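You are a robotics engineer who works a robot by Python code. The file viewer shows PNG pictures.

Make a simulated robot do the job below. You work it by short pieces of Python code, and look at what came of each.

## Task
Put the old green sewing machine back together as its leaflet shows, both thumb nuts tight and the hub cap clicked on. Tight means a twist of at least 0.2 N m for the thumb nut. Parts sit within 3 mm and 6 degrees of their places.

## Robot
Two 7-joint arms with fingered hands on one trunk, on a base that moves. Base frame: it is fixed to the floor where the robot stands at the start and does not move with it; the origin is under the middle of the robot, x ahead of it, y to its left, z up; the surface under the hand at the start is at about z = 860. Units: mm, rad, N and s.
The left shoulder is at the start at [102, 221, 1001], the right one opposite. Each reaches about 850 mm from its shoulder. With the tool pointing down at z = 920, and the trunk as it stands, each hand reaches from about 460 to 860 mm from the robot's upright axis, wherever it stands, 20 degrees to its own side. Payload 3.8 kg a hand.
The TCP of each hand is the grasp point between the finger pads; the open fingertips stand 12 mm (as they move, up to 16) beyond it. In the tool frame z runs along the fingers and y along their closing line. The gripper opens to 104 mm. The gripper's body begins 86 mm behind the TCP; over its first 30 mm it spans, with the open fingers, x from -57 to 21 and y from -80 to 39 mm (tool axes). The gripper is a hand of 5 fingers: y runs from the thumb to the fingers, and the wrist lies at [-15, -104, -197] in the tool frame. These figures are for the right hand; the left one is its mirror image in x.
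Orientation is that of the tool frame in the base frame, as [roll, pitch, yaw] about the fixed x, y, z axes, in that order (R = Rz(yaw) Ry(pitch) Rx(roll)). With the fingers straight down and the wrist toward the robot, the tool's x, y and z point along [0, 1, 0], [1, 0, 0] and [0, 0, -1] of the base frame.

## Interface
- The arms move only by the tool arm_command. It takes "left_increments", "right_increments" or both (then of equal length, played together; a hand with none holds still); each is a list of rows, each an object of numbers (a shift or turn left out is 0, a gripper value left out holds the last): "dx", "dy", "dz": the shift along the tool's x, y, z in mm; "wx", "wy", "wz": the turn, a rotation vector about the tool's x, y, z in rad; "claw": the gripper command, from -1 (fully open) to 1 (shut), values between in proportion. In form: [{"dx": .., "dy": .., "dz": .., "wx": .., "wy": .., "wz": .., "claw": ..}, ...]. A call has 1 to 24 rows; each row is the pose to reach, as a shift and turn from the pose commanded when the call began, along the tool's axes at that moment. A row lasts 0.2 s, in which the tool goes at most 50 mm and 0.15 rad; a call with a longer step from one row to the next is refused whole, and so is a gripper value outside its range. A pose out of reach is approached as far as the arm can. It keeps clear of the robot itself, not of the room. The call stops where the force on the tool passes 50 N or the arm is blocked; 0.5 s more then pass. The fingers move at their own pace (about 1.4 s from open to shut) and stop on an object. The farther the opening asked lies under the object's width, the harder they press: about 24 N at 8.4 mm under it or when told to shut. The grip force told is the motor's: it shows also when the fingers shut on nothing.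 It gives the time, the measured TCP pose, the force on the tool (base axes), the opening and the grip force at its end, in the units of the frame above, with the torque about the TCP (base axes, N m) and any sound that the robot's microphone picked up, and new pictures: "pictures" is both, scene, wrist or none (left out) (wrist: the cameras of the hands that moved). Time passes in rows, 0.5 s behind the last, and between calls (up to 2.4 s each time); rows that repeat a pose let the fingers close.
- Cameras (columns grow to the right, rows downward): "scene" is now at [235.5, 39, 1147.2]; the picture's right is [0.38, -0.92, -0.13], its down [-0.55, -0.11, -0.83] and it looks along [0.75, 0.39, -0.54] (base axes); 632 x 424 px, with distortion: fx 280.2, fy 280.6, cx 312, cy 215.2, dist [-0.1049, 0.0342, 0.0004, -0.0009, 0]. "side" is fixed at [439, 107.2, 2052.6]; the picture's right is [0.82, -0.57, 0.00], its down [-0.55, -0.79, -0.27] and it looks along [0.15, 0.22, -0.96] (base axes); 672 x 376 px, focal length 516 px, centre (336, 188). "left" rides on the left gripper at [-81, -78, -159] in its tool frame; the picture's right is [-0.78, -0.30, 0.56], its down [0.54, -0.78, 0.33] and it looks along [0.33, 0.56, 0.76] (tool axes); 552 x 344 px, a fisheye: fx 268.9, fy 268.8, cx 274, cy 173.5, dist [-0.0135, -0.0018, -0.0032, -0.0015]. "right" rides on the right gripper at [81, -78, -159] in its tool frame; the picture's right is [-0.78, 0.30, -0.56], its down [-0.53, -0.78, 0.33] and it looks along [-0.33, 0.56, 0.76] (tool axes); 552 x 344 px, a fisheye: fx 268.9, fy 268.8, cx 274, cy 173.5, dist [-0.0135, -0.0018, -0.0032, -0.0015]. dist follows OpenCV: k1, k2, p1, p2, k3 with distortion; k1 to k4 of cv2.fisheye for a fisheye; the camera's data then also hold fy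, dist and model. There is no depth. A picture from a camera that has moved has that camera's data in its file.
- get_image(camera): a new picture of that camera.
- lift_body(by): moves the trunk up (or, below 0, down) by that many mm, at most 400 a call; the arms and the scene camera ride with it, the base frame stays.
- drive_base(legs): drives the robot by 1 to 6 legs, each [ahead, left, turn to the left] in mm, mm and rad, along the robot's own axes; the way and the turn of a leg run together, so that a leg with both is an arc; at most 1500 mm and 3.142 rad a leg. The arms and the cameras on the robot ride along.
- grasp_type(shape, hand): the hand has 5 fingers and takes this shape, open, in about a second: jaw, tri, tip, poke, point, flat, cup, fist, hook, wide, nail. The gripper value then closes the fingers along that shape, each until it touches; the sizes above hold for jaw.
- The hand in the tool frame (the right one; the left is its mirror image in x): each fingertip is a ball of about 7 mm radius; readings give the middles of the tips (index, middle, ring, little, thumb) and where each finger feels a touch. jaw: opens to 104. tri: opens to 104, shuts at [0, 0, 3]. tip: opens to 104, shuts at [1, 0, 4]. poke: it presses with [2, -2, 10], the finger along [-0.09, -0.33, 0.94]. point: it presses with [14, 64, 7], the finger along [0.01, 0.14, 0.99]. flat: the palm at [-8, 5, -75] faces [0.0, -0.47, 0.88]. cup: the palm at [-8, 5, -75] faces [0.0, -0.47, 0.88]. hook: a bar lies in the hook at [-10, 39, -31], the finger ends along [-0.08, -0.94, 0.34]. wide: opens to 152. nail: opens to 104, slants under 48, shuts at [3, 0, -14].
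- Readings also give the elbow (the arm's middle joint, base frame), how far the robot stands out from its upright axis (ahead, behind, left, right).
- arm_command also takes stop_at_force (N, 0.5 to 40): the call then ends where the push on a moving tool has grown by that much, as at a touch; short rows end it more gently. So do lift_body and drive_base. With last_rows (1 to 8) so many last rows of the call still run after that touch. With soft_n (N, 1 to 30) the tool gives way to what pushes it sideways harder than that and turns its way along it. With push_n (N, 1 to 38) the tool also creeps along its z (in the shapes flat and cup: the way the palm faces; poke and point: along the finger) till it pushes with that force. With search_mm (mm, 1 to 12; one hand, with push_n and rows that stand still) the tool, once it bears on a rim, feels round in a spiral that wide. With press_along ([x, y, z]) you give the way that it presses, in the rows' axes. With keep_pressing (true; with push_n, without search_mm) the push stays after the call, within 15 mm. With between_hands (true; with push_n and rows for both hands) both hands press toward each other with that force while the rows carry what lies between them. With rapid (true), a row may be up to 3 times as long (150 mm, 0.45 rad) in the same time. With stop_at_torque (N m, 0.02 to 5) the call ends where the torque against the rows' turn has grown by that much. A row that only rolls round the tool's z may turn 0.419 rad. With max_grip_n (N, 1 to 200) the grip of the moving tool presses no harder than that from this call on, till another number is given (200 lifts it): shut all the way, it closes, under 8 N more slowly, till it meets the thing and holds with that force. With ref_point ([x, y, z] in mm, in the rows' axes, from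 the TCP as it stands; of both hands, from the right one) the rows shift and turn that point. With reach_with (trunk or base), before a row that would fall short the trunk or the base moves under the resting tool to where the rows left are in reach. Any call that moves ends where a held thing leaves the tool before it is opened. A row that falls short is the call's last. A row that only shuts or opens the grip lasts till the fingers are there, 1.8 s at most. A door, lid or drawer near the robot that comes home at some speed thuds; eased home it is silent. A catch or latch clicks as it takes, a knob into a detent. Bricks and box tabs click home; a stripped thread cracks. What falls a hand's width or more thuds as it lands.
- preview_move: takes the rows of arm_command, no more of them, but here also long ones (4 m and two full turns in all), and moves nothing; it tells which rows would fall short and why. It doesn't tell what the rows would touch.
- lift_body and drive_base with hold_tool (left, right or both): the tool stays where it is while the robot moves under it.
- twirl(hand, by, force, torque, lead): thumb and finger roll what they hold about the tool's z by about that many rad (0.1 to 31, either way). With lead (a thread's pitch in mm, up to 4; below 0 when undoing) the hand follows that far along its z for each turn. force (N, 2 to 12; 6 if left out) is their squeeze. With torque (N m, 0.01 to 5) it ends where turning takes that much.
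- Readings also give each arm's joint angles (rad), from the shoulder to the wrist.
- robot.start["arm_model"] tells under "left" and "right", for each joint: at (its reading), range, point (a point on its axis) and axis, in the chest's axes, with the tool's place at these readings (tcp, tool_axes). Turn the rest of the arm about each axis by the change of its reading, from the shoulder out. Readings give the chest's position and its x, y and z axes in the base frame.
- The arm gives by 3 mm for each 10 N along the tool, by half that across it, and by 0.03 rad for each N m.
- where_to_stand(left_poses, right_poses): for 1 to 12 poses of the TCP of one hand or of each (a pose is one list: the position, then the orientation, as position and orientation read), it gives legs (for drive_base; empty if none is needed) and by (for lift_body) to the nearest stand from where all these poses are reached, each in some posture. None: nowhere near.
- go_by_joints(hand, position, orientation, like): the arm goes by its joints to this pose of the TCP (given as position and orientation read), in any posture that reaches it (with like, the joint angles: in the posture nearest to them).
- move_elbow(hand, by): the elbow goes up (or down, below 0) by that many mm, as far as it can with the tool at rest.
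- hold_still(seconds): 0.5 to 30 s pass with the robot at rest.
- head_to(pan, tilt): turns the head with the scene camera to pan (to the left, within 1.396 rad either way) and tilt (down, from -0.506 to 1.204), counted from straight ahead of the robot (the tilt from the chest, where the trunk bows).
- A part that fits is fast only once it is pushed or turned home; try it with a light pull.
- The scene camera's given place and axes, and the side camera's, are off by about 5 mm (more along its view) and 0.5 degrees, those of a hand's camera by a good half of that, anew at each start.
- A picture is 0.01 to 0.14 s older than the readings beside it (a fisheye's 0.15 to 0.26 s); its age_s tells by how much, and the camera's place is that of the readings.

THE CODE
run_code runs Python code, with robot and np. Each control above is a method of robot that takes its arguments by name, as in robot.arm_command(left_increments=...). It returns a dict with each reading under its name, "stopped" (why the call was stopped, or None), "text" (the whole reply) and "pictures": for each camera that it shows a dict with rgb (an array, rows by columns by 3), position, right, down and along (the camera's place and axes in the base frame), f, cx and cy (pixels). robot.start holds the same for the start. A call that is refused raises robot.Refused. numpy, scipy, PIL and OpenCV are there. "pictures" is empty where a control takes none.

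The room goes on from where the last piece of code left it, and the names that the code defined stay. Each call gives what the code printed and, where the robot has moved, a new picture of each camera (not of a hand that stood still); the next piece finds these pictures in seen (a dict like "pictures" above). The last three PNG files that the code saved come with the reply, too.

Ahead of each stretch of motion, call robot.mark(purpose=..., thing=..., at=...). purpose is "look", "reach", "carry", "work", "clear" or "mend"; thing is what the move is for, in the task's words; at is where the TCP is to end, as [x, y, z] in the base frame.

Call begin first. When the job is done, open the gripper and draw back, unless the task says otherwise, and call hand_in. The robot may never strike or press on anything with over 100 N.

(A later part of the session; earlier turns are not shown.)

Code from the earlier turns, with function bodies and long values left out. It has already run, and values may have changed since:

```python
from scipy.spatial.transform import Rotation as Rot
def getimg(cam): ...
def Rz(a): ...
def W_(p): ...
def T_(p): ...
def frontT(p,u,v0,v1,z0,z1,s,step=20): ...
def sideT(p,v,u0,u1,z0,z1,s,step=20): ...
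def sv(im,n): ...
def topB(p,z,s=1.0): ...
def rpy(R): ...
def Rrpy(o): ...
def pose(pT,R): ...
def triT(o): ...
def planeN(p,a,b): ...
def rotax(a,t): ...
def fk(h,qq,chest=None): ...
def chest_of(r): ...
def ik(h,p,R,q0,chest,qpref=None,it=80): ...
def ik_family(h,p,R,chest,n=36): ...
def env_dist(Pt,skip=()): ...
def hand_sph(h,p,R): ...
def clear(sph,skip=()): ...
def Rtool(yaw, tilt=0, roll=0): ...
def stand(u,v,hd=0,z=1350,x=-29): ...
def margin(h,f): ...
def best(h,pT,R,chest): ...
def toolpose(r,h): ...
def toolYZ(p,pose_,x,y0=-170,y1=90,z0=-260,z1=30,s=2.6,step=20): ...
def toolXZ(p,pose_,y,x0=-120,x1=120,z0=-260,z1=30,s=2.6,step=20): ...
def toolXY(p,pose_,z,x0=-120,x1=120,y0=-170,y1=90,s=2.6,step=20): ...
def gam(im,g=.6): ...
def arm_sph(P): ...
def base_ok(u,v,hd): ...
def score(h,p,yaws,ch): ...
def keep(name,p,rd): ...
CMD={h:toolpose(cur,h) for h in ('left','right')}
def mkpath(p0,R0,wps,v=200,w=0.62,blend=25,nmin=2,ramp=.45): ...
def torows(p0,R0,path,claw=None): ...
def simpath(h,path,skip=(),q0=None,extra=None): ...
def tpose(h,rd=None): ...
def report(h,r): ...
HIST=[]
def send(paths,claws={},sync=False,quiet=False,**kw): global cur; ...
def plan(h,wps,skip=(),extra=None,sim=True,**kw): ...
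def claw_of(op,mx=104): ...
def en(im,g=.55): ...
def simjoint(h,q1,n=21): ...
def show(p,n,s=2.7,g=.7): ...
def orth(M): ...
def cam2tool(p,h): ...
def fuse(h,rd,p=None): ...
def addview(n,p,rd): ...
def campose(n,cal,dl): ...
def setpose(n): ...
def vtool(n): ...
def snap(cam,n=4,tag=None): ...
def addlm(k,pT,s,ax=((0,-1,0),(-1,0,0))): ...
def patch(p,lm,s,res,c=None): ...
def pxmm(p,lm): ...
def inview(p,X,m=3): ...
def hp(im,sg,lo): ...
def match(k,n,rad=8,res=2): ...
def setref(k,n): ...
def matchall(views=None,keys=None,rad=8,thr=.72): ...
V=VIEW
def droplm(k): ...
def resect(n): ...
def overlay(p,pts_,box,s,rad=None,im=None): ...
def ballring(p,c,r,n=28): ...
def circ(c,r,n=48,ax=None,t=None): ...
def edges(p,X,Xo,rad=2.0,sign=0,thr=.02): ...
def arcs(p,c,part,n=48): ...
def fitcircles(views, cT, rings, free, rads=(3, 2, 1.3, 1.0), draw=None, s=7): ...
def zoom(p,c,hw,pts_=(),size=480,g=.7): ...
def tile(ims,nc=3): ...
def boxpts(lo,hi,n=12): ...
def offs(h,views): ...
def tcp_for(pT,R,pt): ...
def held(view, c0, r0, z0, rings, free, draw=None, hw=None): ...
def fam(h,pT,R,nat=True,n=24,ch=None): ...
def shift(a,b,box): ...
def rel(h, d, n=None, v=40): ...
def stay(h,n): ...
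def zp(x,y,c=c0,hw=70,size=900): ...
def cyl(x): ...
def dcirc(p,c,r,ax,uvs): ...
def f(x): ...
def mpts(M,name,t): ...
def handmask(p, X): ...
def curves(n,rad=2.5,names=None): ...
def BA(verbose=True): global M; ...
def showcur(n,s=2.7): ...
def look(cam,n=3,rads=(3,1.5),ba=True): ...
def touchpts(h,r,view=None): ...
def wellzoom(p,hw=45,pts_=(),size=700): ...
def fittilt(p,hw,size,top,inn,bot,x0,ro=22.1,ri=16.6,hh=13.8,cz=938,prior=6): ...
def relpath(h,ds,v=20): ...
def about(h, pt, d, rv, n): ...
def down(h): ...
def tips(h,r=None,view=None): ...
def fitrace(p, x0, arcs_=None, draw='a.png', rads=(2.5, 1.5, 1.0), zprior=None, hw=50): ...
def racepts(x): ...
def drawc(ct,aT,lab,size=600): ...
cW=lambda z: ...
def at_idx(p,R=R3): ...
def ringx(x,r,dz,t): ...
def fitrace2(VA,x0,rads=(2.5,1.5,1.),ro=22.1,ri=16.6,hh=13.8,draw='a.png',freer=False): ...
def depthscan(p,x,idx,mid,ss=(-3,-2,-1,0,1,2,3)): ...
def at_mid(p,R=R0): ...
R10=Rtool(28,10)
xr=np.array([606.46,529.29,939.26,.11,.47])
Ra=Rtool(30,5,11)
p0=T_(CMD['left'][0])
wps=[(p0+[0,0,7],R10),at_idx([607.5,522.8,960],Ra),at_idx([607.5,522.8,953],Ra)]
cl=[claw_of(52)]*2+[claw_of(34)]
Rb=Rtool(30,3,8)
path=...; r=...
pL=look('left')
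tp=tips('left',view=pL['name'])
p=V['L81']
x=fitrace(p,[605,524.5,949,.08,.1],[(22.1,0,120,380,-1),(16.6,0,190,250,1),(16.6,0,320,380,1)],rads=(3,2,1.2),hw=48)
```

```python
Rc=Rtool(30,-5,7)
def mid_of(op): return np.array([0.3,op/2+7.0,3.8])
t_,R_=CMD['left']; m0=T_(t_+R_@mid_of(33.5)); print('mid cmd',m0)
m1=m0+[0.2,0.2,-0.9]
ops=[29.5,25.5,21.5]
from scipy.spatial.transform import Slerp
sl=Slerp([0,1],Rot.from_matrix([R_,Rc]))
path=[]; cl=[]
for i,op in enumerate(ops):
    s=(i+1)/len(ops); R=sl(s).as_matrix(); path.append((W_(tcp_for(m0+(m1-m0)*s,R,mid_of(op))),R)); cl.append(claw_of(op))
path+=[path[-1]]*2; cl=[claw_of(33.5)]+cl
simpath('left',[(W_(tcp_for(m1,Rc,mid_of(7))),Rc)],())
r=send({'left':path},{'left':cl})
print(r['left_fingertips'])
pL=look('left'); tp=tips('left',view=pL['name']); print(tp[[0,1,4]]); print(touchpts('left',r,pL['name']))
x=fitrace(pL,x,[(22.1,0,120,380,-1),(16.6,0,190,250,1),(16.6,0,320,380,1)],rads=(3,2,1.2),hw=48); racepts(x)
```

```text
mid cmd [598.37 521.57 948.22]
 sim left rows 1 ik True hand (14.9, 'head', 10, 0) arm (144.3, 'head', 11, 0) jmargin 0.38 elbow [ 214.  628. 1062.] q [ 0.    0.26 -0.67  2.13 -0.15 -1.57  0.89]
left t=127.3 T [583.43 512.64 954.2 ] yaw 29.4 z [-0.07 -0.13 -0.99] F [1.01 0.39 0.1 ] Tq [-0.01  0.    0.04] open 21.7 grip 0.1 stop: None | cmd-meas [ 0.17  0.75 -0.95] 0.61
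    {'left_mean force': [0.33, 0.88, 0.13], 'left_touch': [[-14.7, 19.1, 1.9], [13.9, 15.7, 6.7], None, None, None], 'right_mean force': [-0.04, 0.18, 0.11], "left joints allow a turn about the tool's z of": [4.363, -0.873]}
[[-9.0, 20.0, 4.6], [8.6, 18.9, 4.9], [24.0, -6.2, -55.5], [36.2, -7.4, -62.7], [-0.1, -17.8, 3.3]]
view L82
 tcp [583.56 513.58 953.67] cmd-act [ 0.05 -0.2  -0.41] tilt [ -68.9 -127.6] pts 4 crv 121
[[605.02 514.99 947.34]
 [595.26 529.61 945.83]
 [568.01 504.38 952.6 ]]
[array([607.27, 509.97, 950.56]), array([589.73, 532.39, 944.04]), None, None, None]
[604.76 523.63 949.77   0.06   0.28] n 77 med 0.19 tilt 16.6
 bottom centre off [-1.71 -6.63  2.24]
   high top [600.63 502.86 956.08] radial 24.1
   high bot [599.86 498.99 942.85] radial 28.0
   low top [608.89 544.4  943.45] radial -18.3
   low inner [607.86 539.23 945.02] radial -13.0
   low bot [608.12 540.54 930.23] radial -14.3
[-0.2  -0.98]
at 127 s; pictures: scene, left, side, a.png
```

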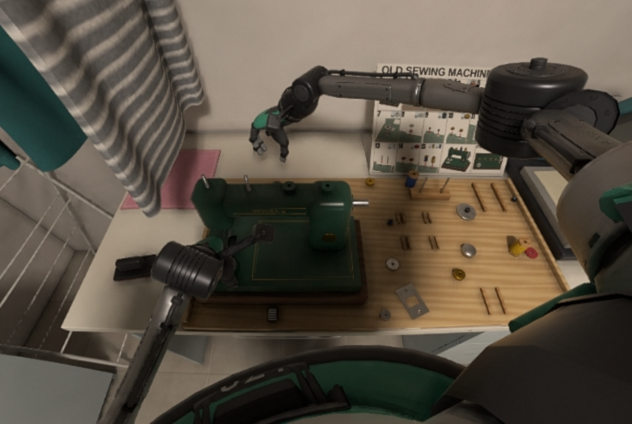

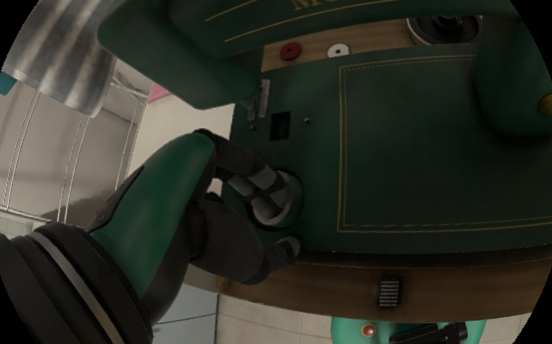

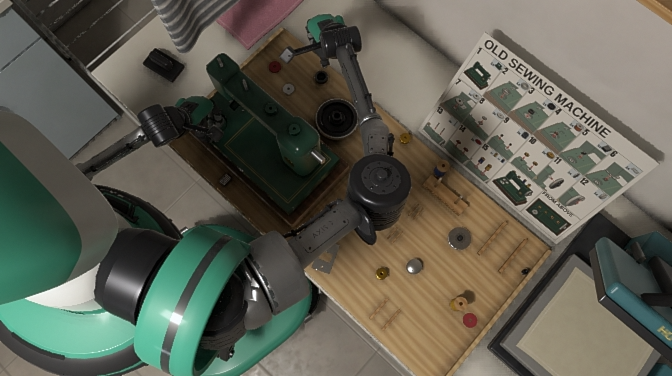

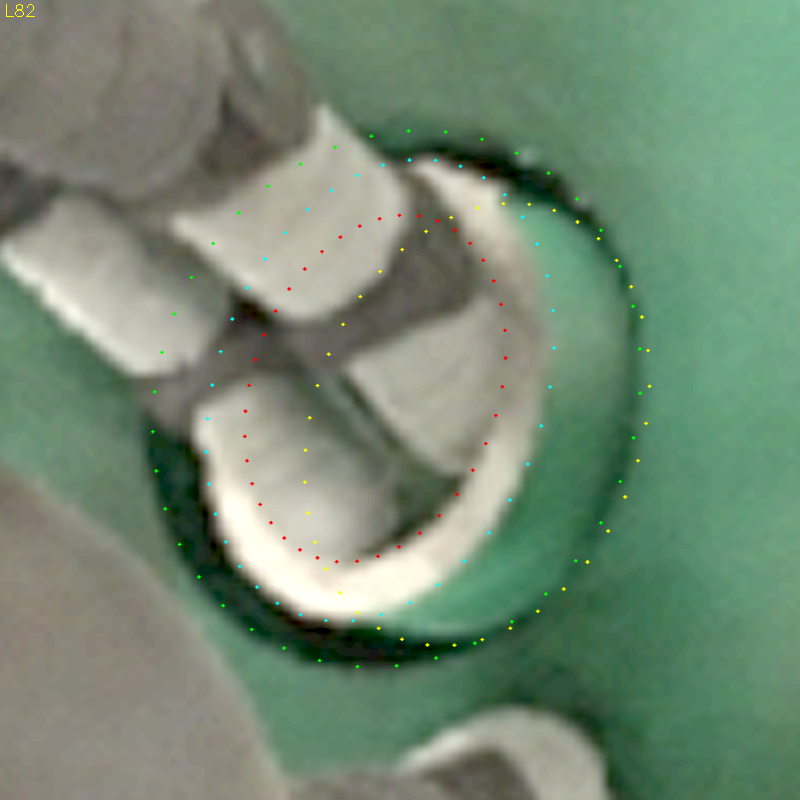

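```python
depthscan(pL,x,tp[0],tp[1],ss=(1,2,3,4,5,6,7))
for s in (4,5):
    cam=T_(pL['position']); C=x[:3]+s*(x[:3]-cam)/np.linalg.norm(x[:3]-cam); xs=np.r_[C,x[3:]]
    for az in (-150,-120,-95,160): print(s,az,T_(ringx(xs,22.1,0,np.radians([az]))[0]),T_(ringx(xs,16.6,0,np.radians([az]))[0]))
```

```text
1 [604.93 524.11 948.9 ] ['27.4@-119', '24.0@-168', '21.9@172'] zmin 929.4 idx r 8.3 h 7.0 mid r 11.4 h 9.1
2 [605.11 524.58 948.04] ['27.0@-105', '24.3@-164', '22.4@176'] zmin 928.5 idx r 9.0 h 7.6 mid r 11.2 h 9.7
3 [605.28 525.05 947.18] ['26.5@-102', '24.6@-157', '23.0@-176'] zmin 927.6 idx r 9.7 h 8.3 mid r 11.1 h 10.4
4 [605.45 525.53 946.31] ['26.0@-102', '24.7@-150', '23.5@-169'] zmin 926.8 idx r 10.4 h 9.0 mid r 11.0 h 11.1
5 [605.62 526.   945.45] ['25.5@-102', '24.8@-141', '23.6@-164'] zmin 925.9 idx r 11.1 h 9.7 mid r 10.9 h 11.8
6 [605.8  526.48 944.59] ['25.0@-99', '24.7@-70', '23.8@-43'] zmin 925.1 idx r 11.8 h 10.4 mid r 11.0 h 12.5
7 [605.97 526.95 943.72] ['24.5@-93', '24.5@-85', '23.9@-50'] zmin 924.2 idx r 12.5 h 11.1 mid r 11.0 h 13.2
4 -150 [586.34 515.22 950.44] [591.1  517.79 949.41]
4 -120 [594.42 507.33 952.28] [597.16 511.86 950.79]
4 -95 [603.53 504.43 952.59] [604.01 509.68 951.03]
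4 160 [584.72 533.11 945.3 ] [589.88 531.22 945.56]
5 -150 [586.52 515.7  949.58] [591.27 518.26 948.55]
5 -120 [594.59 507.81 951.41] [597.34 512.33 949.93]
5 -95 [603.7  504.9  951.73] [604.18 510.15 950.17]
5 160 [584.89 533.58 944.44] [590.05 531.7  944.69]
at 127 s; pictures: none, as the robot has not moved
```

```python
path=rel('left',[5.0,0.8,-1.7],4); path+=[path[-1]]*4
cl=[claw_of(18),claw_of(14),claw_of(10),claw_of(6.5),1,1,1,1]
r=send({'left':path},{'left':cl},max_grip_n=8)
print(r['left_fingertips'])
pL=look('left'); tp=tips('left',view=pL['name']); print(tp[[0,1,4]]); print(touchpts('left',r,pL['name']))
x=fitrace(pL,[604.5,524,949,.07,.15],[(22.1,0,120,190,-1),(22.1,0,240,380,-1),(16.6,0,190,250,1),(16.6,0,320,380,1)],rads=(3,2,1.2),hw=48); racepts(x)
depthscan(pL,x,tp[0],tp[1],ss=(-1,0,1,2,3,4,5))
```

```text
left t=129.7 T [588.96 515.28 952.3 ] yaw 29.4 z [-0.07 -0.13 -0.99] F [1.41 2.14 0.9 ] Tq [-0.   -0.01  0.  ] open 10.0 grip 7.9 stop: None | cmd-meas [-0.35 -1.09 -0.75] 0.6
    {'left_mean force': [0.34, 1.44, 1.05], 'left_touch': [[-11.7, 8.9, 5.1], [12.6, 7.1, 5.0], None, None, [0.1, -1.4, 2.6]], 'right_mean force': [0.17, -0.05, 0.23], "left joints allow a turn about the tool's z of": [4.363, -0.873]}
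[[-9.6, 10.7, 4.1], [8.4, 11.0, 3.3], [24.8, -3.7, -64.8], [38.0, -6.5, -71.1], [-1.0, -6.8, -0.2]]
view L83
 tcp [588.62 514.88 951.8 ] cmd-act [-0.01 -0.69 -0.24] tilt [ -68.37 -127.64] pts 5 crv 115
[[602.38 511.3  947.17]
 [593.7  527.08 946.54]
 [583.26 510.72 952.91]]
[array([601.8 , 508.48, 946.56]), array([588.12, 528.58, 945.01]), None, None, array([587.19, 513.95, 949.39])]
[604.96 524.12 948.13   0.01   0.32] n 67 med 0.19 tilt 18.6
 bottom centre off [-0.94 -6.68  0.75]
   high top [604.02 503.19 955.18] radial 23.3
   high bot [603.82 498.79 942.1 ] radial 27.7
   low top [605.91 545.04 941.08] radial -18.6
   low inner [605.67 539.83 942.83] radial -13.4
   low bot [605.71 540.64 928.  ] radial -14.2
[-0.05 -1.  ]
-1 [604.81 523.64 948.99] ['27.8@-122', '24.5@-160', '22.1@-178'] zmin 928.9 idx r 11.4 h 5.3 mid r 11.8 h 9.6
0 [604.96 524.12 948.13] ['27.6@-113', '24.8@-156', '23.0@-171'] zmin 928.0 idx r 12.1 h 6.0 mid r 11.7 h 10.3
1 [605.11 524.59 947.26] ['27.2@-98', '25.0@-152', '23.4@-167'] zmin 927.1 idx r 12.8 h 6.6 mid r 11.7 h 10.9
2 [605.26 525.06 946.39] ['26.7@-98', '25.2@-145', '23.7@-163'] zmin 926.3 idx r 13.6 h 7.3 mid r 11.7 h 11.6
3 [605.42 525.54 945.52] ['26.2@-98', '25.2@-138', '24.1@-156'] zmin 925.4 idx r 14.3 h 8.0 mid r 11.8 h 12.3
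4 [605.57 526.01 944.66] ['25.7@-95', '25.1@-131', '24.1@-152'] zmin 924.5 idx r 15.1 h 8.6 mid r 11.9 h 13.0
5 [605.72 526.48 943.79] ['25.3@-93', '25.0@-121', '24.2@-40'] zmin 923.7 idx r 15.8 h 9.3 mid r 12.1 h 13.6
at 130 s; pictures: scene, left, side, a.png
```

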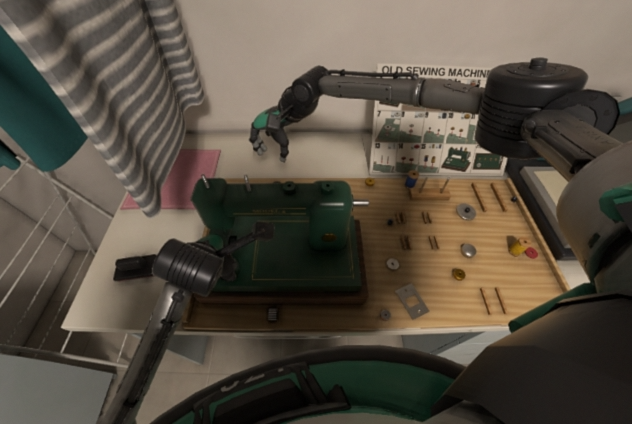

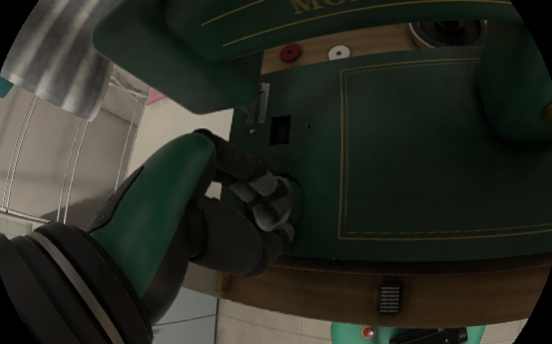

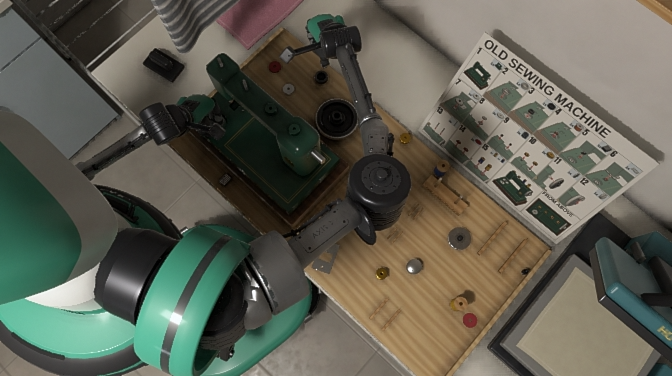

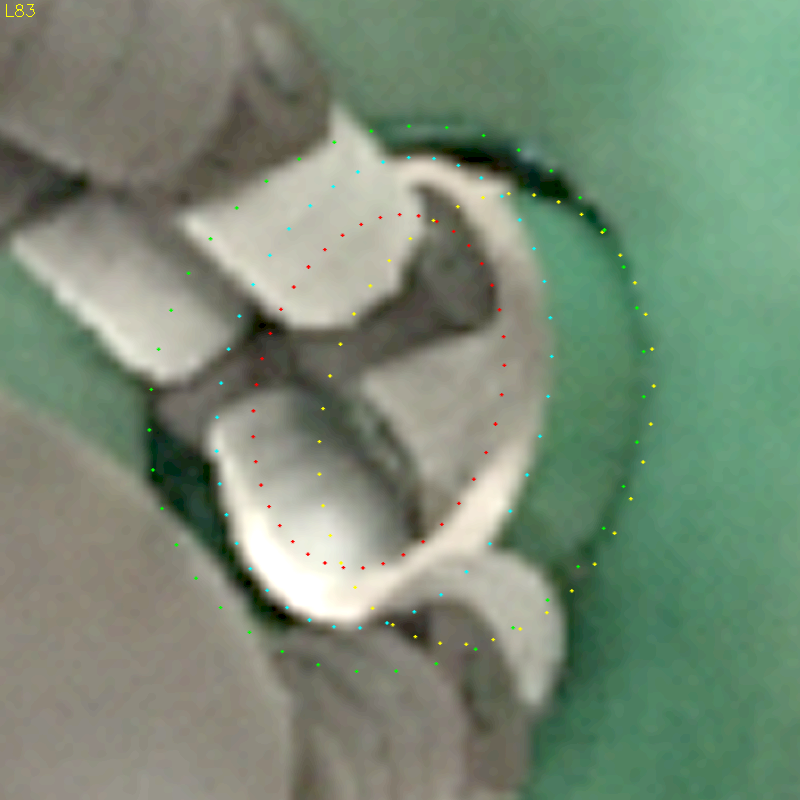

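```python
cam=T_(pL['position']); Ctop=x[:3]+2*(x[:3]-cam)/np.linalg.norm(x[:3]-cam); axW=cyl(x)[1]
t_,R_=vtool('L83'); pt_tool=R_.T@(W_(Ctop)-t_); ax_tool=R_.T@axW; print(pt_tool,ax_tool)
def level_pose(pt_tool,ax_tool,Rcur,target,up=(0,0,1.)):
    a=Rcur@ax_tool; up=W_(np.array(up)/np.linalg.norm(up)); w=np.cross(a,up); ang=np.arctan2(np.linalg.norm(w),a@up); Rn=Rot.from_rotvec(w/max(np.linalg.norm(w),1e-9)*ang).as_matrix()@Rcur
    return W_(target)-Rn@pt_tool,Rn
pn,Rn=level_pose(pt_tool,ax_tool,R_,[605.7,526.4,952.0])
dR=Rn@R_.T; p0,R0c=CMD['left']; c0w=p0+R0c@pt_tool; dC=W_([605.7,526.4,952.0])-W_(Ctop); rv=Rot.from_matrix(dR).as_rotvec(); print(np.degrees(np.linalg.norm(rv)),T_(dC))
path=[]
for s in [.08,.22,.4,.58,.75,.9,1,1,1]:
    R=Rot.from_rotvec(rv*s).as_matrix()@R0c; path.append((c0w+dC*min(1,s*1.1)-R@pt_tool,R))
simpath('left',path,())
robot.mark(purpose='mend',thing='hook race',at=path[-1][0].tolist())
r=send({'left':path},stop_at_force=8)
print(r['left_fingertips'],r.get('left_touch'))
pL=look('left',5); tp=tips('left',view=pL['name']); print(tp[[0,1,4]])
x=fitrace(pL,[605.7,526.4,952,0,0],[(22.1,0,120,190,-1),(22.1,0,240,380,-1),(16.6,0,190,250,1),(16.6,0,320,380,1)],rads=(3,2,1.2),hw=48); racepts(x)
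```

```text
[ 0.89 20.02  2.91] [ 0.2   0.05 -0.98]
18.602856278213864 [0.44 1.34 5.61]
 sim left rows 9 ik True hand (16.3, 'head', 10, 0) arm (145.1, 'head', 11, 1) jmargin 0.31 elbow [ 237.  618. 1062.] q [ 0.08  0.22 -0.89  2.04 -0.5  -1.7   0.91]
left t=132.0 T [588.15 515.36 953.8 ] yaw 30.0 z [-0.06  0.19 -0.98] F [-0.31 -0.03 -0.4 ] Tq [-0.01  0.    0.01] open 8.1 grip 7.2 stop: None | cmd-meas [ 0.84 -0.99 -0.39] 0.46
    {'left_mean force': [0.04, -0.21, 0.39], 'left_touch': [[-10.5, 6.9, 1.2], [11.2, 6.5, 9.4], None, None, [-0.9, -3.0, 4.5]], 'right_mean force': [-0.37, -0.1, 0.04], "left joints allow a turn about the tool's z of": [4.538, -0.698]}
[[-8.0, 9.7, 4.4], [9.0, 10.6, 3.8], [24.8, -3.7, -64.8], [36.8, -5.9, -69.6], [0.5, -7.0, 0.1]] [[-10.5, 6.9, 1.2], [11.2, 6.5, 9.4], None, None, [-0.9, -3.0, 4.5]]
view L84
 tcp [589.18 514.92 954.03] cmd-act [-0.19 -0.55 -0.61] tilt [-54.3  188.98] pts 4 crv 109
[[601.32 513.83 948.66]
 [593.65 528.54 952.53]
 [582.87 511.86 953.68]]
[606.45 527.2  947.95   0.09   0.13] n 52 med 0.31 tilt 9.1
 bottom centre off [-0.48 -1.01  0.02]
   high top [594.2  509.15 951.47] radial 20.7
   high bot [592.96 507.33 937.84] radial 22.9
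   low top [618.7  545.26 944.43] radial -22.9
   low inner [615.65 540.77 945.3 ] radial -17.5
   low bot [617.47 543.44 930.8 ] radial -20.7
[-0.56 -0.83]
at 132 s; pictures: scene, left, side, a.png
```

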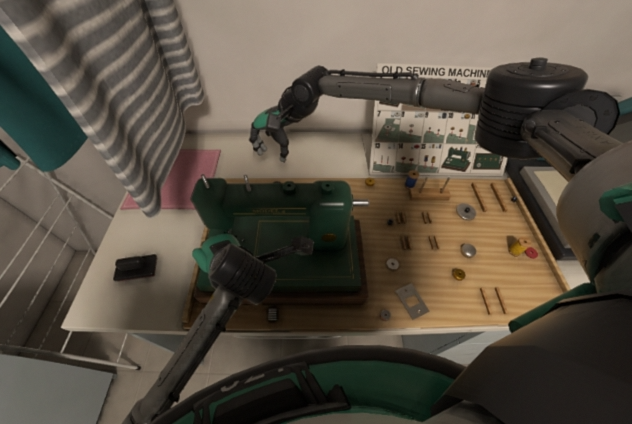

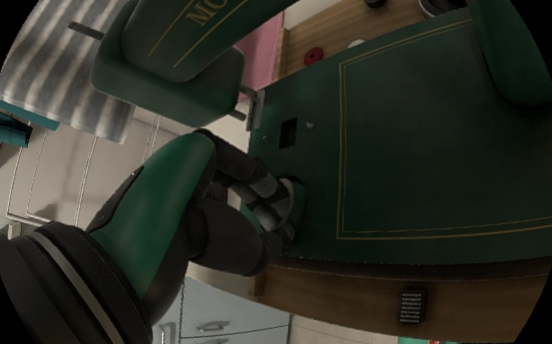

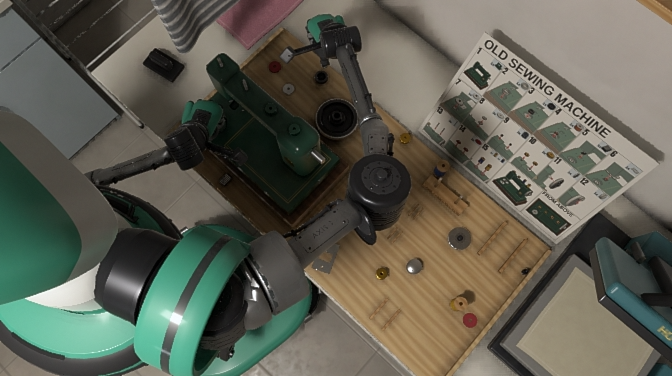

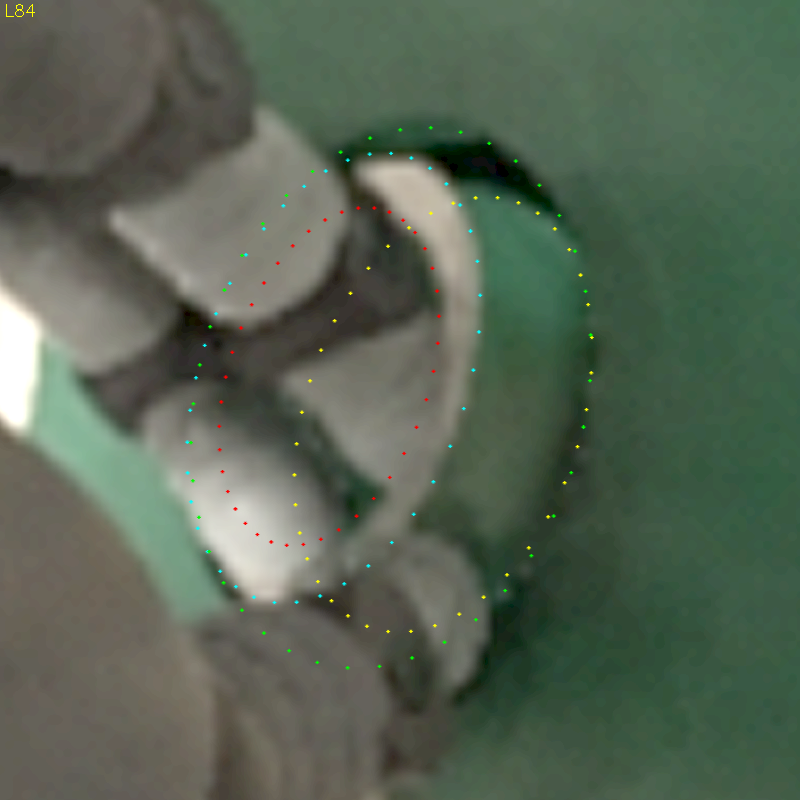

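```python
tc=[a for a in touchpts('left',r,pL['name']) if a is not None]; print(tc)
x2=fitrace(pL,x,[(22.1,0,140,178,-1),(22.1,0,235,385,-1),(16.6,0,225,275,1),(16.6,0,300,385,1),(22.1,-13.8,305,345,-1)],rads=(1.5,1.2),hw=48); racepts(x2)
for xx in (x,x2):
    depthscan(pL,xx,tp[0],tp[1],ss=(-2,-1,0,1,2))
    cam=T_(pL['position'])
    for s in (-2,0,2):
        C=xx[:3]+s*(xx[:3]-cam)/np.linalg.norm(xx[:3]-cam); aT=T_(cyl(xx)[1])
        print(s,[('r %.1f h %.1f'%(np.linalg.norm(np.cross(q-C,aT)),(q-C)@aT)) for q in tc+[tp[0],tp[1],tp[4]]])
```

```text
[array([600.32, 509.72, 951.18]), array([588.7 , 529.41, 947.26]), array([586.79, 513.51, 949.3 ])]
[605.81 525.93 948.16   0.1    0.19] n 72 med 0.20 tilt 12.1
 bottom centre off [-1.29 -3.02  0.37]
   high top [595.41 507.   952.83] radial 22.0
   high bot [594.01 504.44 939.34] radial 24.9
   low top [616.21 544.87 943.5 ] radial -21.2
   low inner [613.62 540.15 944.66] radial -15.9
   low bot [614.8  542.31 930.01] radial -18.3
[-0.48 -0.88]
-2 [606.13 525.78 949.31] ['24.4@-105', '23.5@-53', '21.8@-16'] zmin 932.2 idx r 12.6 h 8.4 mid r 13.0 h 13.4
-1 [606.29 526.49 948.63] ['23.7@-105', '23.3@-63', '22.2@-26'] zmin 931.5 idx r 13.4 h 8.9 mid r 13.0 h 14.0
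0 [606.45 527.2  947.95] ['23.0@-108', '22.8@-73', '22.3@-36'] zmin 930.8 idx r 14.3 h 9.5 mid r 13.2 h 14.6
1 [606.61 527.92 947.26] ['23.2@62', '22.4@74', '22.3@156'] zmin 930.1 idx r 15.1 h 10.0 mid r 13.4 h 15.1
2 [606.77 528.63 946.58] ['24.0@68', '23.3@71', '22.9@77'] zmin 929.4 idx r 15.9 h 10.6 mid r 13.6 h 15.7
-2 ['r 17.2 h -0.8', 'r 17.6 h -3.1', 'r 22.7 h -3.4', 'r 12.6 h -2.6', 'r 13.0 h 2.4', 'r 27.4 h 0.4']
0 ['r 18.8 h 0.3', 'r 17.8 h -2.0', 'r 23.9 h -2.2', 'r 14.3 h -1.5', 'r 13.2 h 3.6', 'r 28.7 h 1.5']
2 ['r 20.5 h 1.5', 'r 18.1 h -0.8', 'r 25.2 h -1.1', 'r 15.9 h -0.4', 'r 13.6 h 4.7', 'r 29.9 h 2.7']
-2 [605.49 524.51 949.53] ['26.3@-108', '23.7@-44', '21.5@-19'] zmin 931.4 idx r 11.0 h 7.7 mid r 12.6 h 13.5
-1 [605.65 525.22 948.85] ['25.6@-108', '23.8@-51', '22.1@-26'] zmin 930.7 idx r 11.9 h 8.3 mid r 12.6 h 14.0
0 [605.81 525.93 948.16] ['24.9@-111', '23.7@-58', '22.3@-30'] zmin 930.0 idx r 12.7 h 8.8 mid r 12.7 h 14.5
1 [605.97 526.64 947.48] ['24.2@-114', '23.5@-65', '22.4@-37'] zmin 929.3 idx r 13.6 h 9.3 mid r 12.8 h 15.0
2 [606.13 527.35 946.79] ['23.5@-123', '23.2@-162', '22.6@165'] zmin 928.6 idx r 14.4 h 9.8 mid r 13.0 h 15.6
-2 ['r 15.7 h -1.6', 'r 17.4 h -3.0', 'r 21.3 h -4.2', 'r 11.0 h -3.3', 'r 12.6 h 2.5', 'r 26.2 h -0.6']
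0 ['r 17.4 h -0.6', 'r 17.4 h -2.0', 'r 22.5 h -3.1', 'r 12.7 h -2.2', 'r 12.7 h 3.5', 'r 27.5 h 0.5']
2 ['r 19.1 h 0.4', 'r 17.5 h -0.9', 'r 23.8 h -2.1', 'r 14.4 h -1.2', 'r 13.0 h 4.6', 'r 28.7 h 1.5']
at 132 s; pictures: a.png
```

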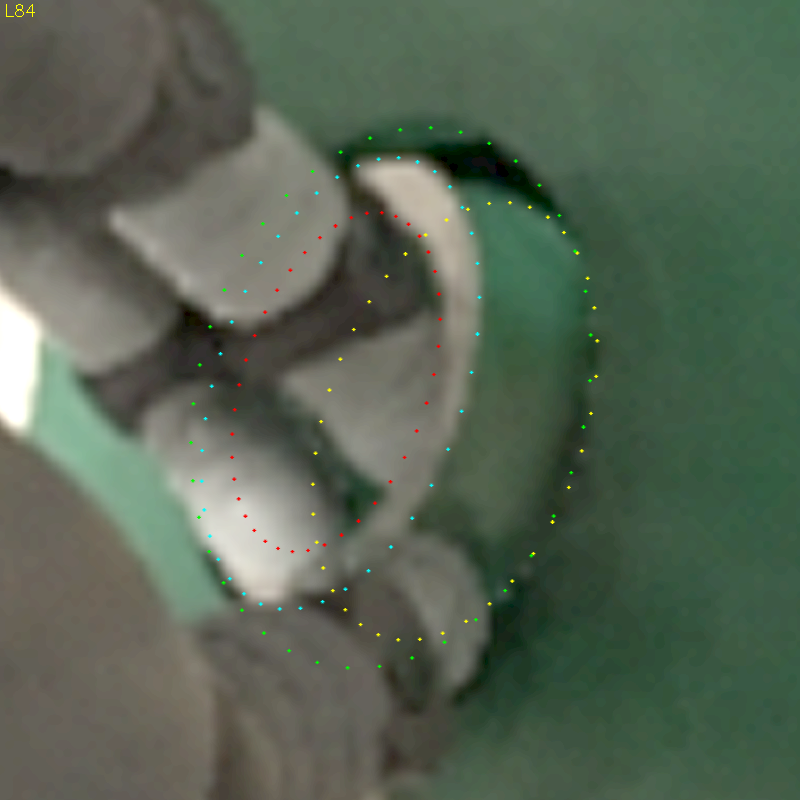

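```python
path=rel('left',[0.5,0.9,-3.4],6); path+=[path[-1]]*2
r=send({'left':path},stop_at_force=7)
print(r['left_fingertips'],r.get('left_touch'))
pL=look('left',5); tp=tips('left',view=pL['name']); print(tp[[0,1,4]])
AR=[(22.1,0,140,178,-1),(22.1,0,235,385,-1),(16.6,0,225,275,1),(16.6,0,300,385,1)]
x=fitrace(pL,[606,527,946,.05,.1],AR,rads=(3,2,1.2),hw=48); racepts(x)
depthscan(pL,x,tp[0],tp[1],ss=(-2,-1,0,1,2,3))
```

```text
left t=133.8 T [589.13 514.21 952.6 ] yaw 30.1 z [-0.06  0.19 -0.98] F [-0.32  0.38  1.8 ] Tq [0.02 0.04 0.01] open 8.2 grip 7.6 stop: stopped in row 7 (left hand): the force on the tool changed by as much as was asked; the commanded pose now lies on the row's line, as far along as the tool got | cmd-meas [ 0.37  1.06 -2.59] 0.46
    {'left_touch': [[-10.6, 7.9, 1.0], [13.3, 6.5, 10.4], None, None, [-0.7, -2.8, 4.8]], "left joints allow a turn about the tool's z of": [4.538, -0.698], 'stopped in row 7 (left hand)': "the force on the tool changed by as much as was asked; the commanded pose now lies on the row's line, as far along as the tool got"}
[[-8.0, 9.7, 4.4], [9.0, 10.6, 3.8], [24.8, -3.7, -64.8], [36.8, -5.9, -69.6], [0.5, -7.0, 0.1]] [[-10.6, 7.9, 1.0], [13.3, 6.5, 10.4], None, None, [-0.7, -2.8, 4.8]]
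view L85
 tcp [588.96 514.42 953.89] cmd-act [ 0.16 -0.21 -1.29] tilt [-54.62 187.83] pts 4 crv 109
[[601.11 513.34 948.52]
 [593.43 528.05 952.37]
 [582.66 511.36 953.55]]
[605.36 525.43 947.75   0.14   0.17] n 64 med 0.19 tilt 12.9
 bottom centre off [-2.3  -3.36  0.  ]
   high top [591.72 508.76 952.7 ] radial 22.5
   high bot [589.77 506.36 939.25] radial 25.6
   low top [619.  542.1 942.8] radial -20.6
   low inner [615.6  537.95 944.03] radial -15.2
   low bot [617.04 539.71 929.35] radial -17.5
[-0.63 -0.77]
-2 [605.04 524.01 949.13] ['27.0@-115', '24.5@-60', '22.1@-36'] zmin 930.7 idx r 11.0 h 8.0 mid r 12.5 h 13.2
-1 [605.2  524.72 948.44] ['26.3@-118', '24.5@-67', '22.6@-43'] zmin 930.0 idx r 11.8 h 8.5 mid r 12.6 h 13.7
0 [605.36 525.43 947.75] ['25.6@-123', '24.4@-74', '22.6@-47'] zmin 929.4 idx r 12.7 h 9.0 mid r 12.6 h 14.3
1 [605.52 526.14 947.07] ['24.9@-129', '24.1@-81', '22.7@-54'] zmin 928.7 idx r 13.5 h 9.6 mid r 12.8 h 14.8
2 [605.68 526.85 946.38] ['24.3@-138', '24.1@-168', '23.2@161'] zmin 928.0 idx r 14.4 h 10.1 mid r 13.0 h 15.3
3 [605.83 527.56 945.69] ['23.8@-159', '23.8@-159', '23.5@167'] zmin 927.3 idx r 15.2 h 10.6 mid r 13.2 h 15.8
at 134 s; pictures: scene, side, a.png
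```

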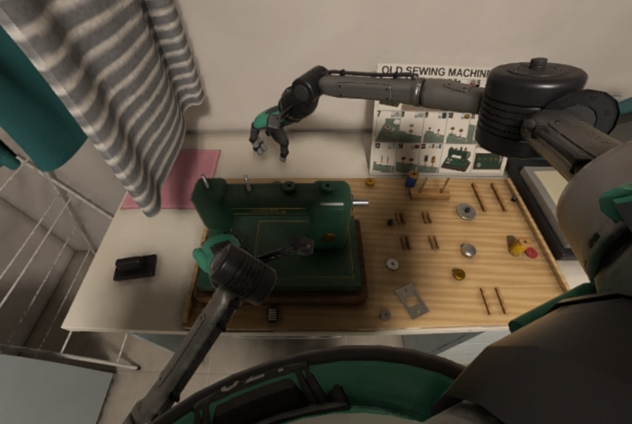

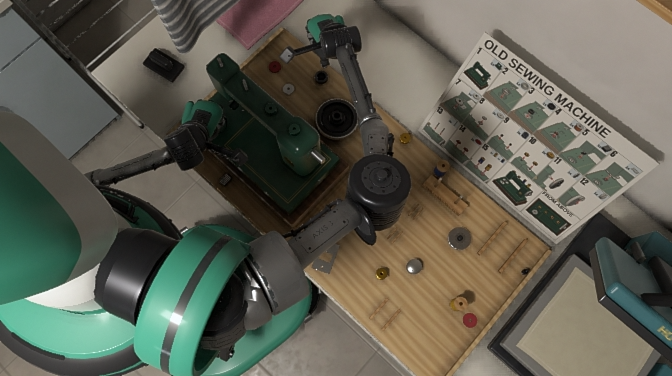

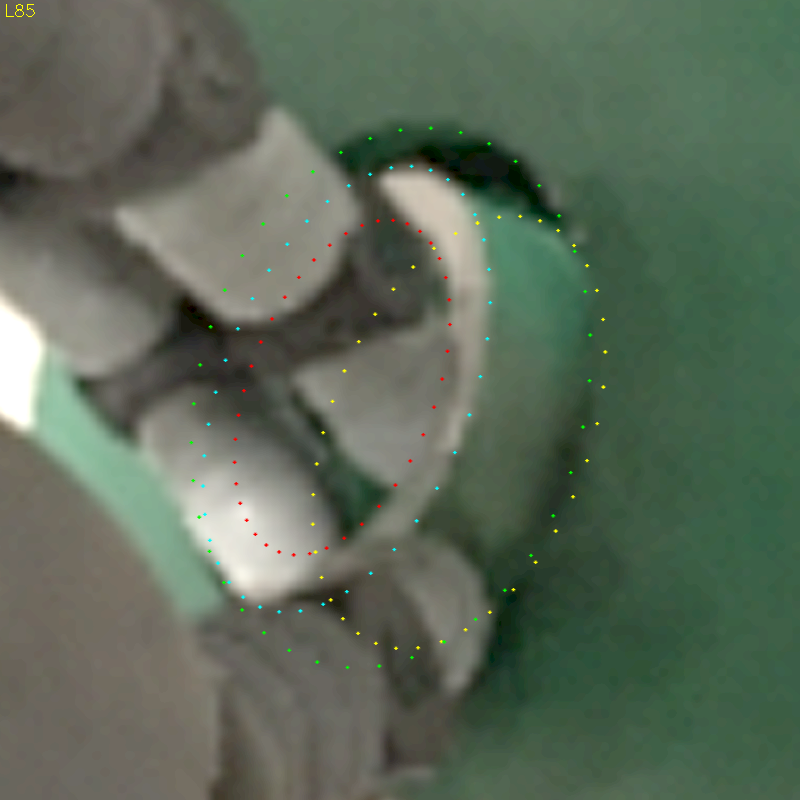

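```python
t_,R_=vtool('L85'); CMD['left']=(t_+[0,0,-.6],CMD['left'][1])
p0,R0c=CMD['left']; th_=np.array([.5,-7,.1]); c0w=p0+R0c@th_
rv=W_(np.cross([.6,.8,0],[0,0,1.]))*np.radians(11); print(T_(rv))
dd=np.array([-11.3,-24.6,0])
path=[]
for s,dz,a in [(0,2.5,.1),(0.02,5.5,.3),(.12,7,.5),(.28,7,.7),(.46,7,.85),(.64,7,1),(.8,7,1),(.93,6.5,1),(1,5.5,1),(1,5,1)]:
    R=Rot.from_rotvec(rv*a).as_matrix()@R0c; path.append((c0w+W_(dd*s+[0,0,dz])-R@th_,R))
print(T_(path[-1][1]@np.array([0,0,1.])),'finger mid z',T_(path[-1][0]+path[-1][1]@np.array([0,10,4.])))
simpath('left',path,())
robot.mark(purpose='mend',thing='hook race',at=path[-1][0].tolist())
r=send({'left':path},stop_at_force=12)
print(r['left_fingertips'],r.get('left_touch'))
pL=look('left',4); tp=tips('left',view=pL['name']); print(tp[[0,1,4]])
sv(zoom(pL,np.array([275,205]),55,[],800,.6),'a.png')
```

```text
[ 0.15 -0.12  0.  ]
[ 0.06  0.34 -0.94] finger mid z [586.27 495.82 957.92]
 sim left rows 10 ik True hand (17.0, 'head', 14, 0) arm (148.3, 'arm', 11, 0) jmargin 0.27 elbow [ 235.  607. 1060.] q [ 0.08  0.2  -1.07  2.   -0.76 -1.74  1.  ]
left t=136.0 T [578.97 490.27 960.2 ] yaw 29.2 z [ 0.05  0.34 -0.94] F [-0.15  0.24  1.1 ] Tq [0.04 0.01 0.  ] open 7.7 grip 8.4 stop: None | cmd-meas [-1.41 -0.59 -0.73] 0.29
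    {'left_touch': [[-11.3, 6.6, 0.6], [12.2, 5.9, 9.1], None, None, [-1.1, -0.2, 3.1]], "left joints allow a turn about the tool's z of": [4.887, -0.524]}
[[-8.0, 9.7, 4.4], [9.0, 9.9, 3.1], [24.8, -3.7, -64.8], [36.8, -5.9, -69.6], [-1.2, -7.1, 2.1]] [[-11.3, 6.6, 0.6], [12.2, 5.9, 9.1], None, None, [-1.1, -0.2, 3.1]]
view L86
 tcp [578.58 491.01 960.66] cmd-act [-1.02 -1.33 -1.19] tilt [ 55.21 338.84] pts 3 crv 105
[[591.26 490.64 956.58]
 [582.47 504.08 962.3 ]
 [573.28 487.37 956.8 ]]
at 136 s; pictures: scene, left, side, a.png
```

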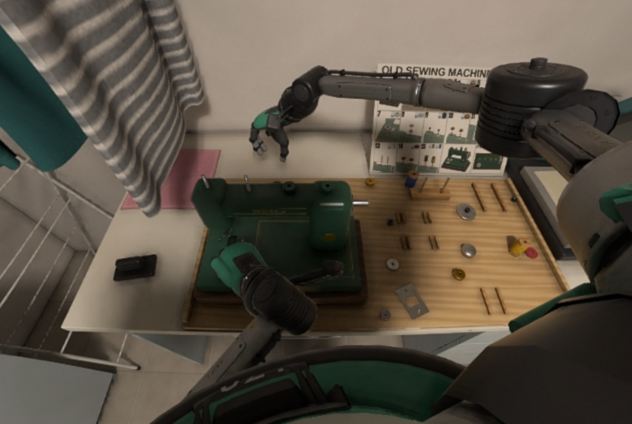

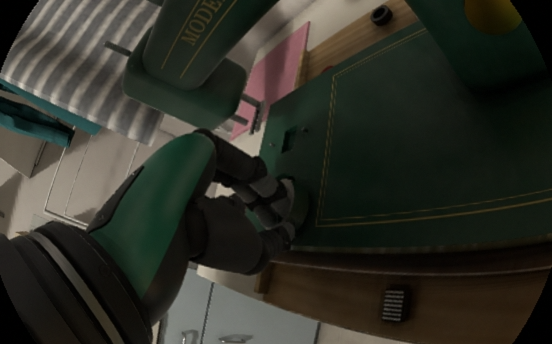

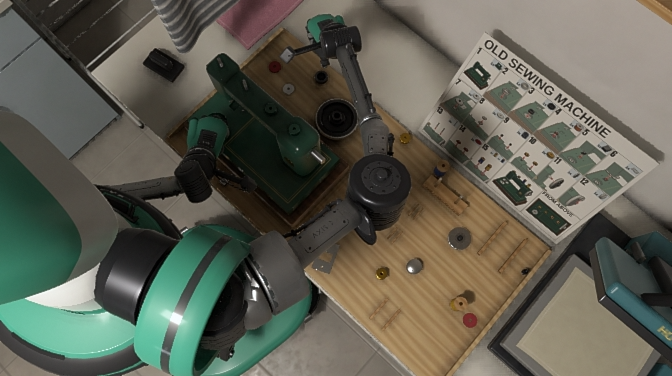

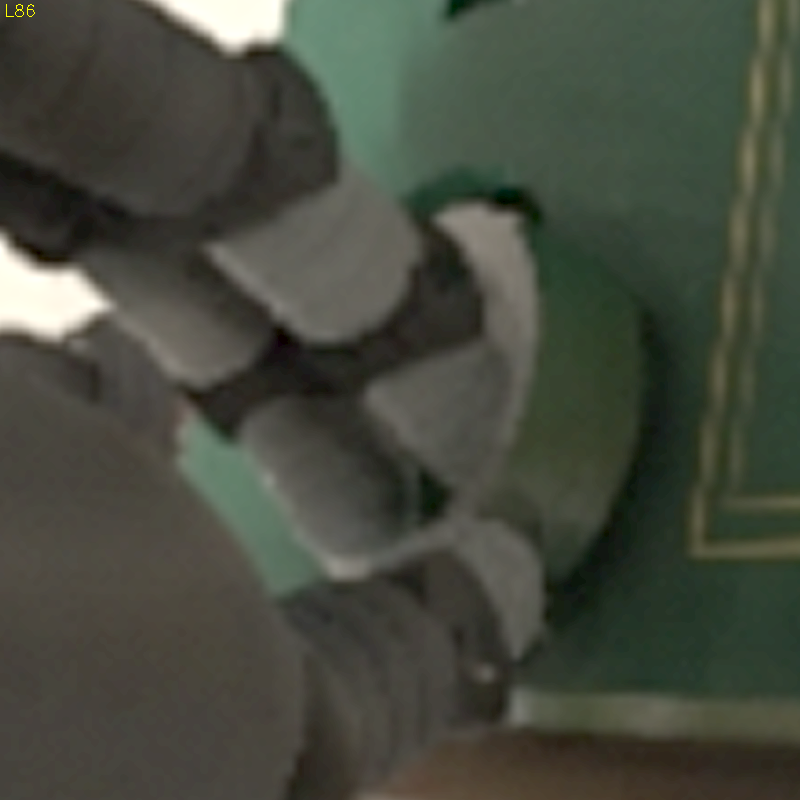

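```python
path=rel('left',[0,0,-6],6)
r=send({'left':path},stop_at_force=3)
print(r['left_fingertips'],r.get('left_touch'))
pL=look('left',4); tp=tips('left',view=pL['name']); print(tp[[0,1,4]])
x=fitrace(pL,[594.5,502,955.4,0,0],[(22.1,0,250,385,-1),(16.6,0,300,385,1),(22.1,-13.8,250,320,-1)],rads=(4,3,2,1.2),hw=60,zprior=(955.4,1)); racepts(x)
```

```text
left t=137.5 T [577.99 490.49 959.3 ] yaw 29.2 z [ 0.05  0.34 -0.94] F [-0.49  0.11  0.6 ] Tq [ 0.03  0.07 -0.01] open 7.8 grip 8.0 stop: stopped in row 5 (left hand): the force on the tool changed by as much as was asked; the commanded pose now lies on the row's line, as far along as the tool got | cmd-meas [-0.43 -0.81 -5.83] 0.29
    {'left_touch': [[-11.1, 7.0, 2.2], [11.0, 5.8, 7.8], None, None, [-0.8, -0.4, 2.8]], "left joints allow a turn about the tool's z of": [4.887, -0.524], 'stopped in row 5 (left hand)': "the force on the tool changed by as much as was asked; the commanded pose now lies on the row's line, as far along as the tool got"}
[[-8.0, 9.7, 4.4], [9.0, 9.9, 3.1], [24.8, -3.7, -64.8], [36.8, -5.9, -69.6], [-1.2, -7.1, 2.1]] [[-11.1, 7.0, 2.2], [11.0, 5.8, 7.8], None, None, [-0.8, -0.4, 2.8]]
view L87
 tcp [577.51 489.59 958.77] cmd-act [0.48 0.9  0.53] tilt [ 54.66 338.13] pts 3 crv 104
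[[590.19 489.2  954.69]
 [581.41 502.65 960.41]
 [572.21 485.94 954.92]]
[594.34 501.07 957.01   0.02   0.  ] n 58 med 0.27 tilt 1.1
 bottom centre off [-11.62 -25.39   8.91]
   high top [572.68 496.7  957.43] radial 38.2
   high bot [572.42 496.65 943.63] radial 38.5
   low top [616.   505.43 956.59] radial -6.0
   low inner [610.61 504.35 956.69] radial -0.5
   low bot [615.74 505.38 942.79] radial -5.7
[-0.98 -0.2 ]
at 138 s; pictures: scene, side, a.png
```

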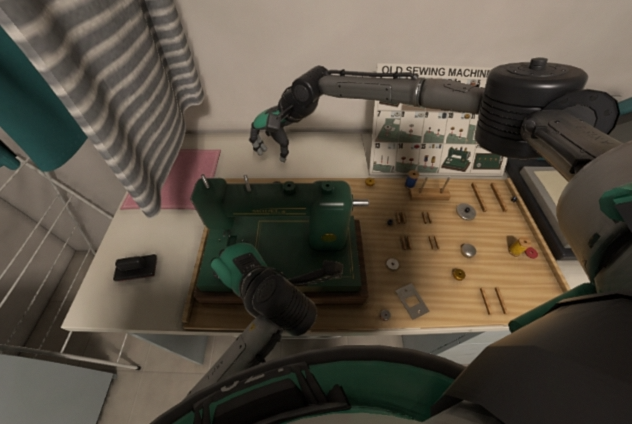

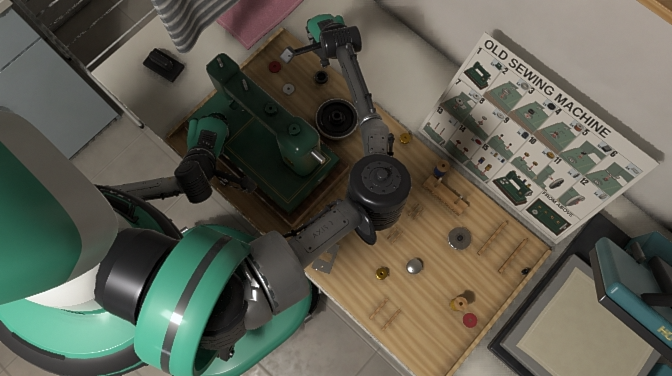

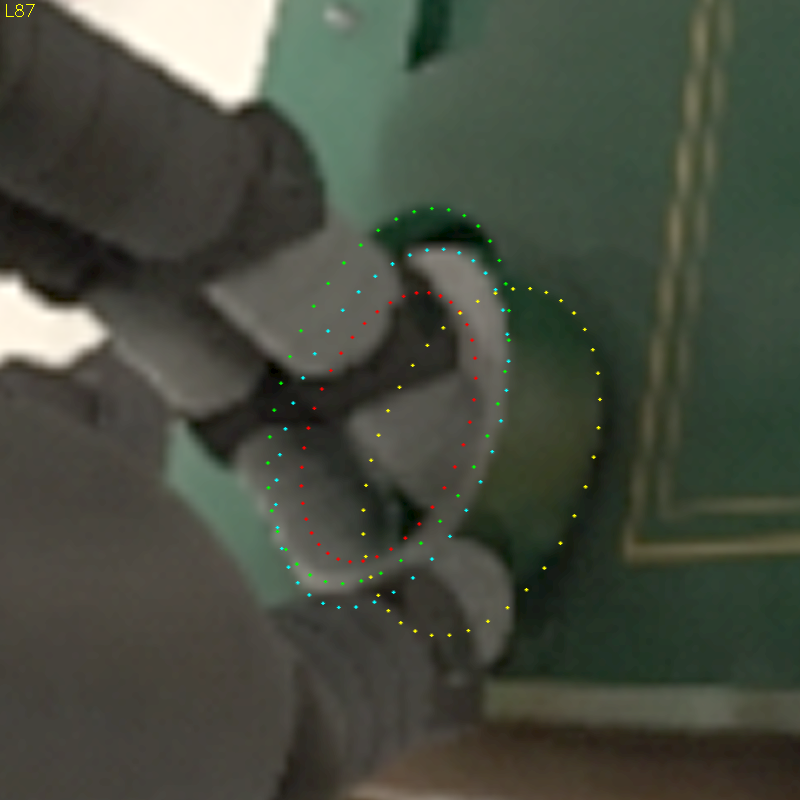

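```python
t_,R_=vtool('L87'); CMD['left']=(t_.copy(),CMD['left'][1]); p0=T_(t_)
Rv=CMD['left'][1]
path=stay('left',2)+plan('left',[(p0+[0,0,16],Rv),([577,484,982],Rtool(45))],v=50,blend=6,sim=False); print(len(path))
robot.mark(purpose='mend',thing='hook race',at=path[-1][0].tolist())
r=send({'left':path},{'left':claw_of(17)})
r=robot.grasp_type(shape='nail',hand='left'); cur=r; HIST.append(r); report('left',r); print(r['left_fingertips'])
pL=look('left',4)
par=fitcircles([pL['name']],[595,502.5],{'top':[22.1,955.4,{'*':'all'},-1],'in':[16.6,955.4,{'*':'all'},1]},['u','v'],draw='b.png') if False else None
show(pL,'a.png',2.2)
```

```text
10
left t=140.8 T [578.34 484.36 981.1 ] yaw 45.2 z [ 0.01 -0.   -1.  ] F [0.99 0.29 0.1 ] Tq [-0.01 -0.02  0.01] open 17.1 grip 0.0 stop: None | cmd-meas [-1.34 -0.36  0.9 ] 0.41
    {"left joints allow a turn about the tool's z of": [5.061, -0.175]}
left t=141.7 T [577.99 484.65 980.9 ] yaw 45.2 z [ 0.01 -0.   -1.  ] F [-0.04 -0.2  -0.2 ] Tq [-0.02 -0.01 -0.03] open 98.8 grip 0.1 stop: None | cmd-meas [-0.99 -0.65  1.1 ] 0.39
[[-2.8, 58.9, 3.4], [9.1, -4.1, -45.3], [25.2, -6.8, -55.3], [36.3, -7.5, -61.8], [-1.6, -58.7, 2.1]]
view L88
 tcp [577.02 483.94 981.17] cmd-act [-0.02  0.06  0.83] tilt [ 5.32 -0.5 ] pts 3 crv 125
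at 142 s; pictures: scene, left, side, a.png
```

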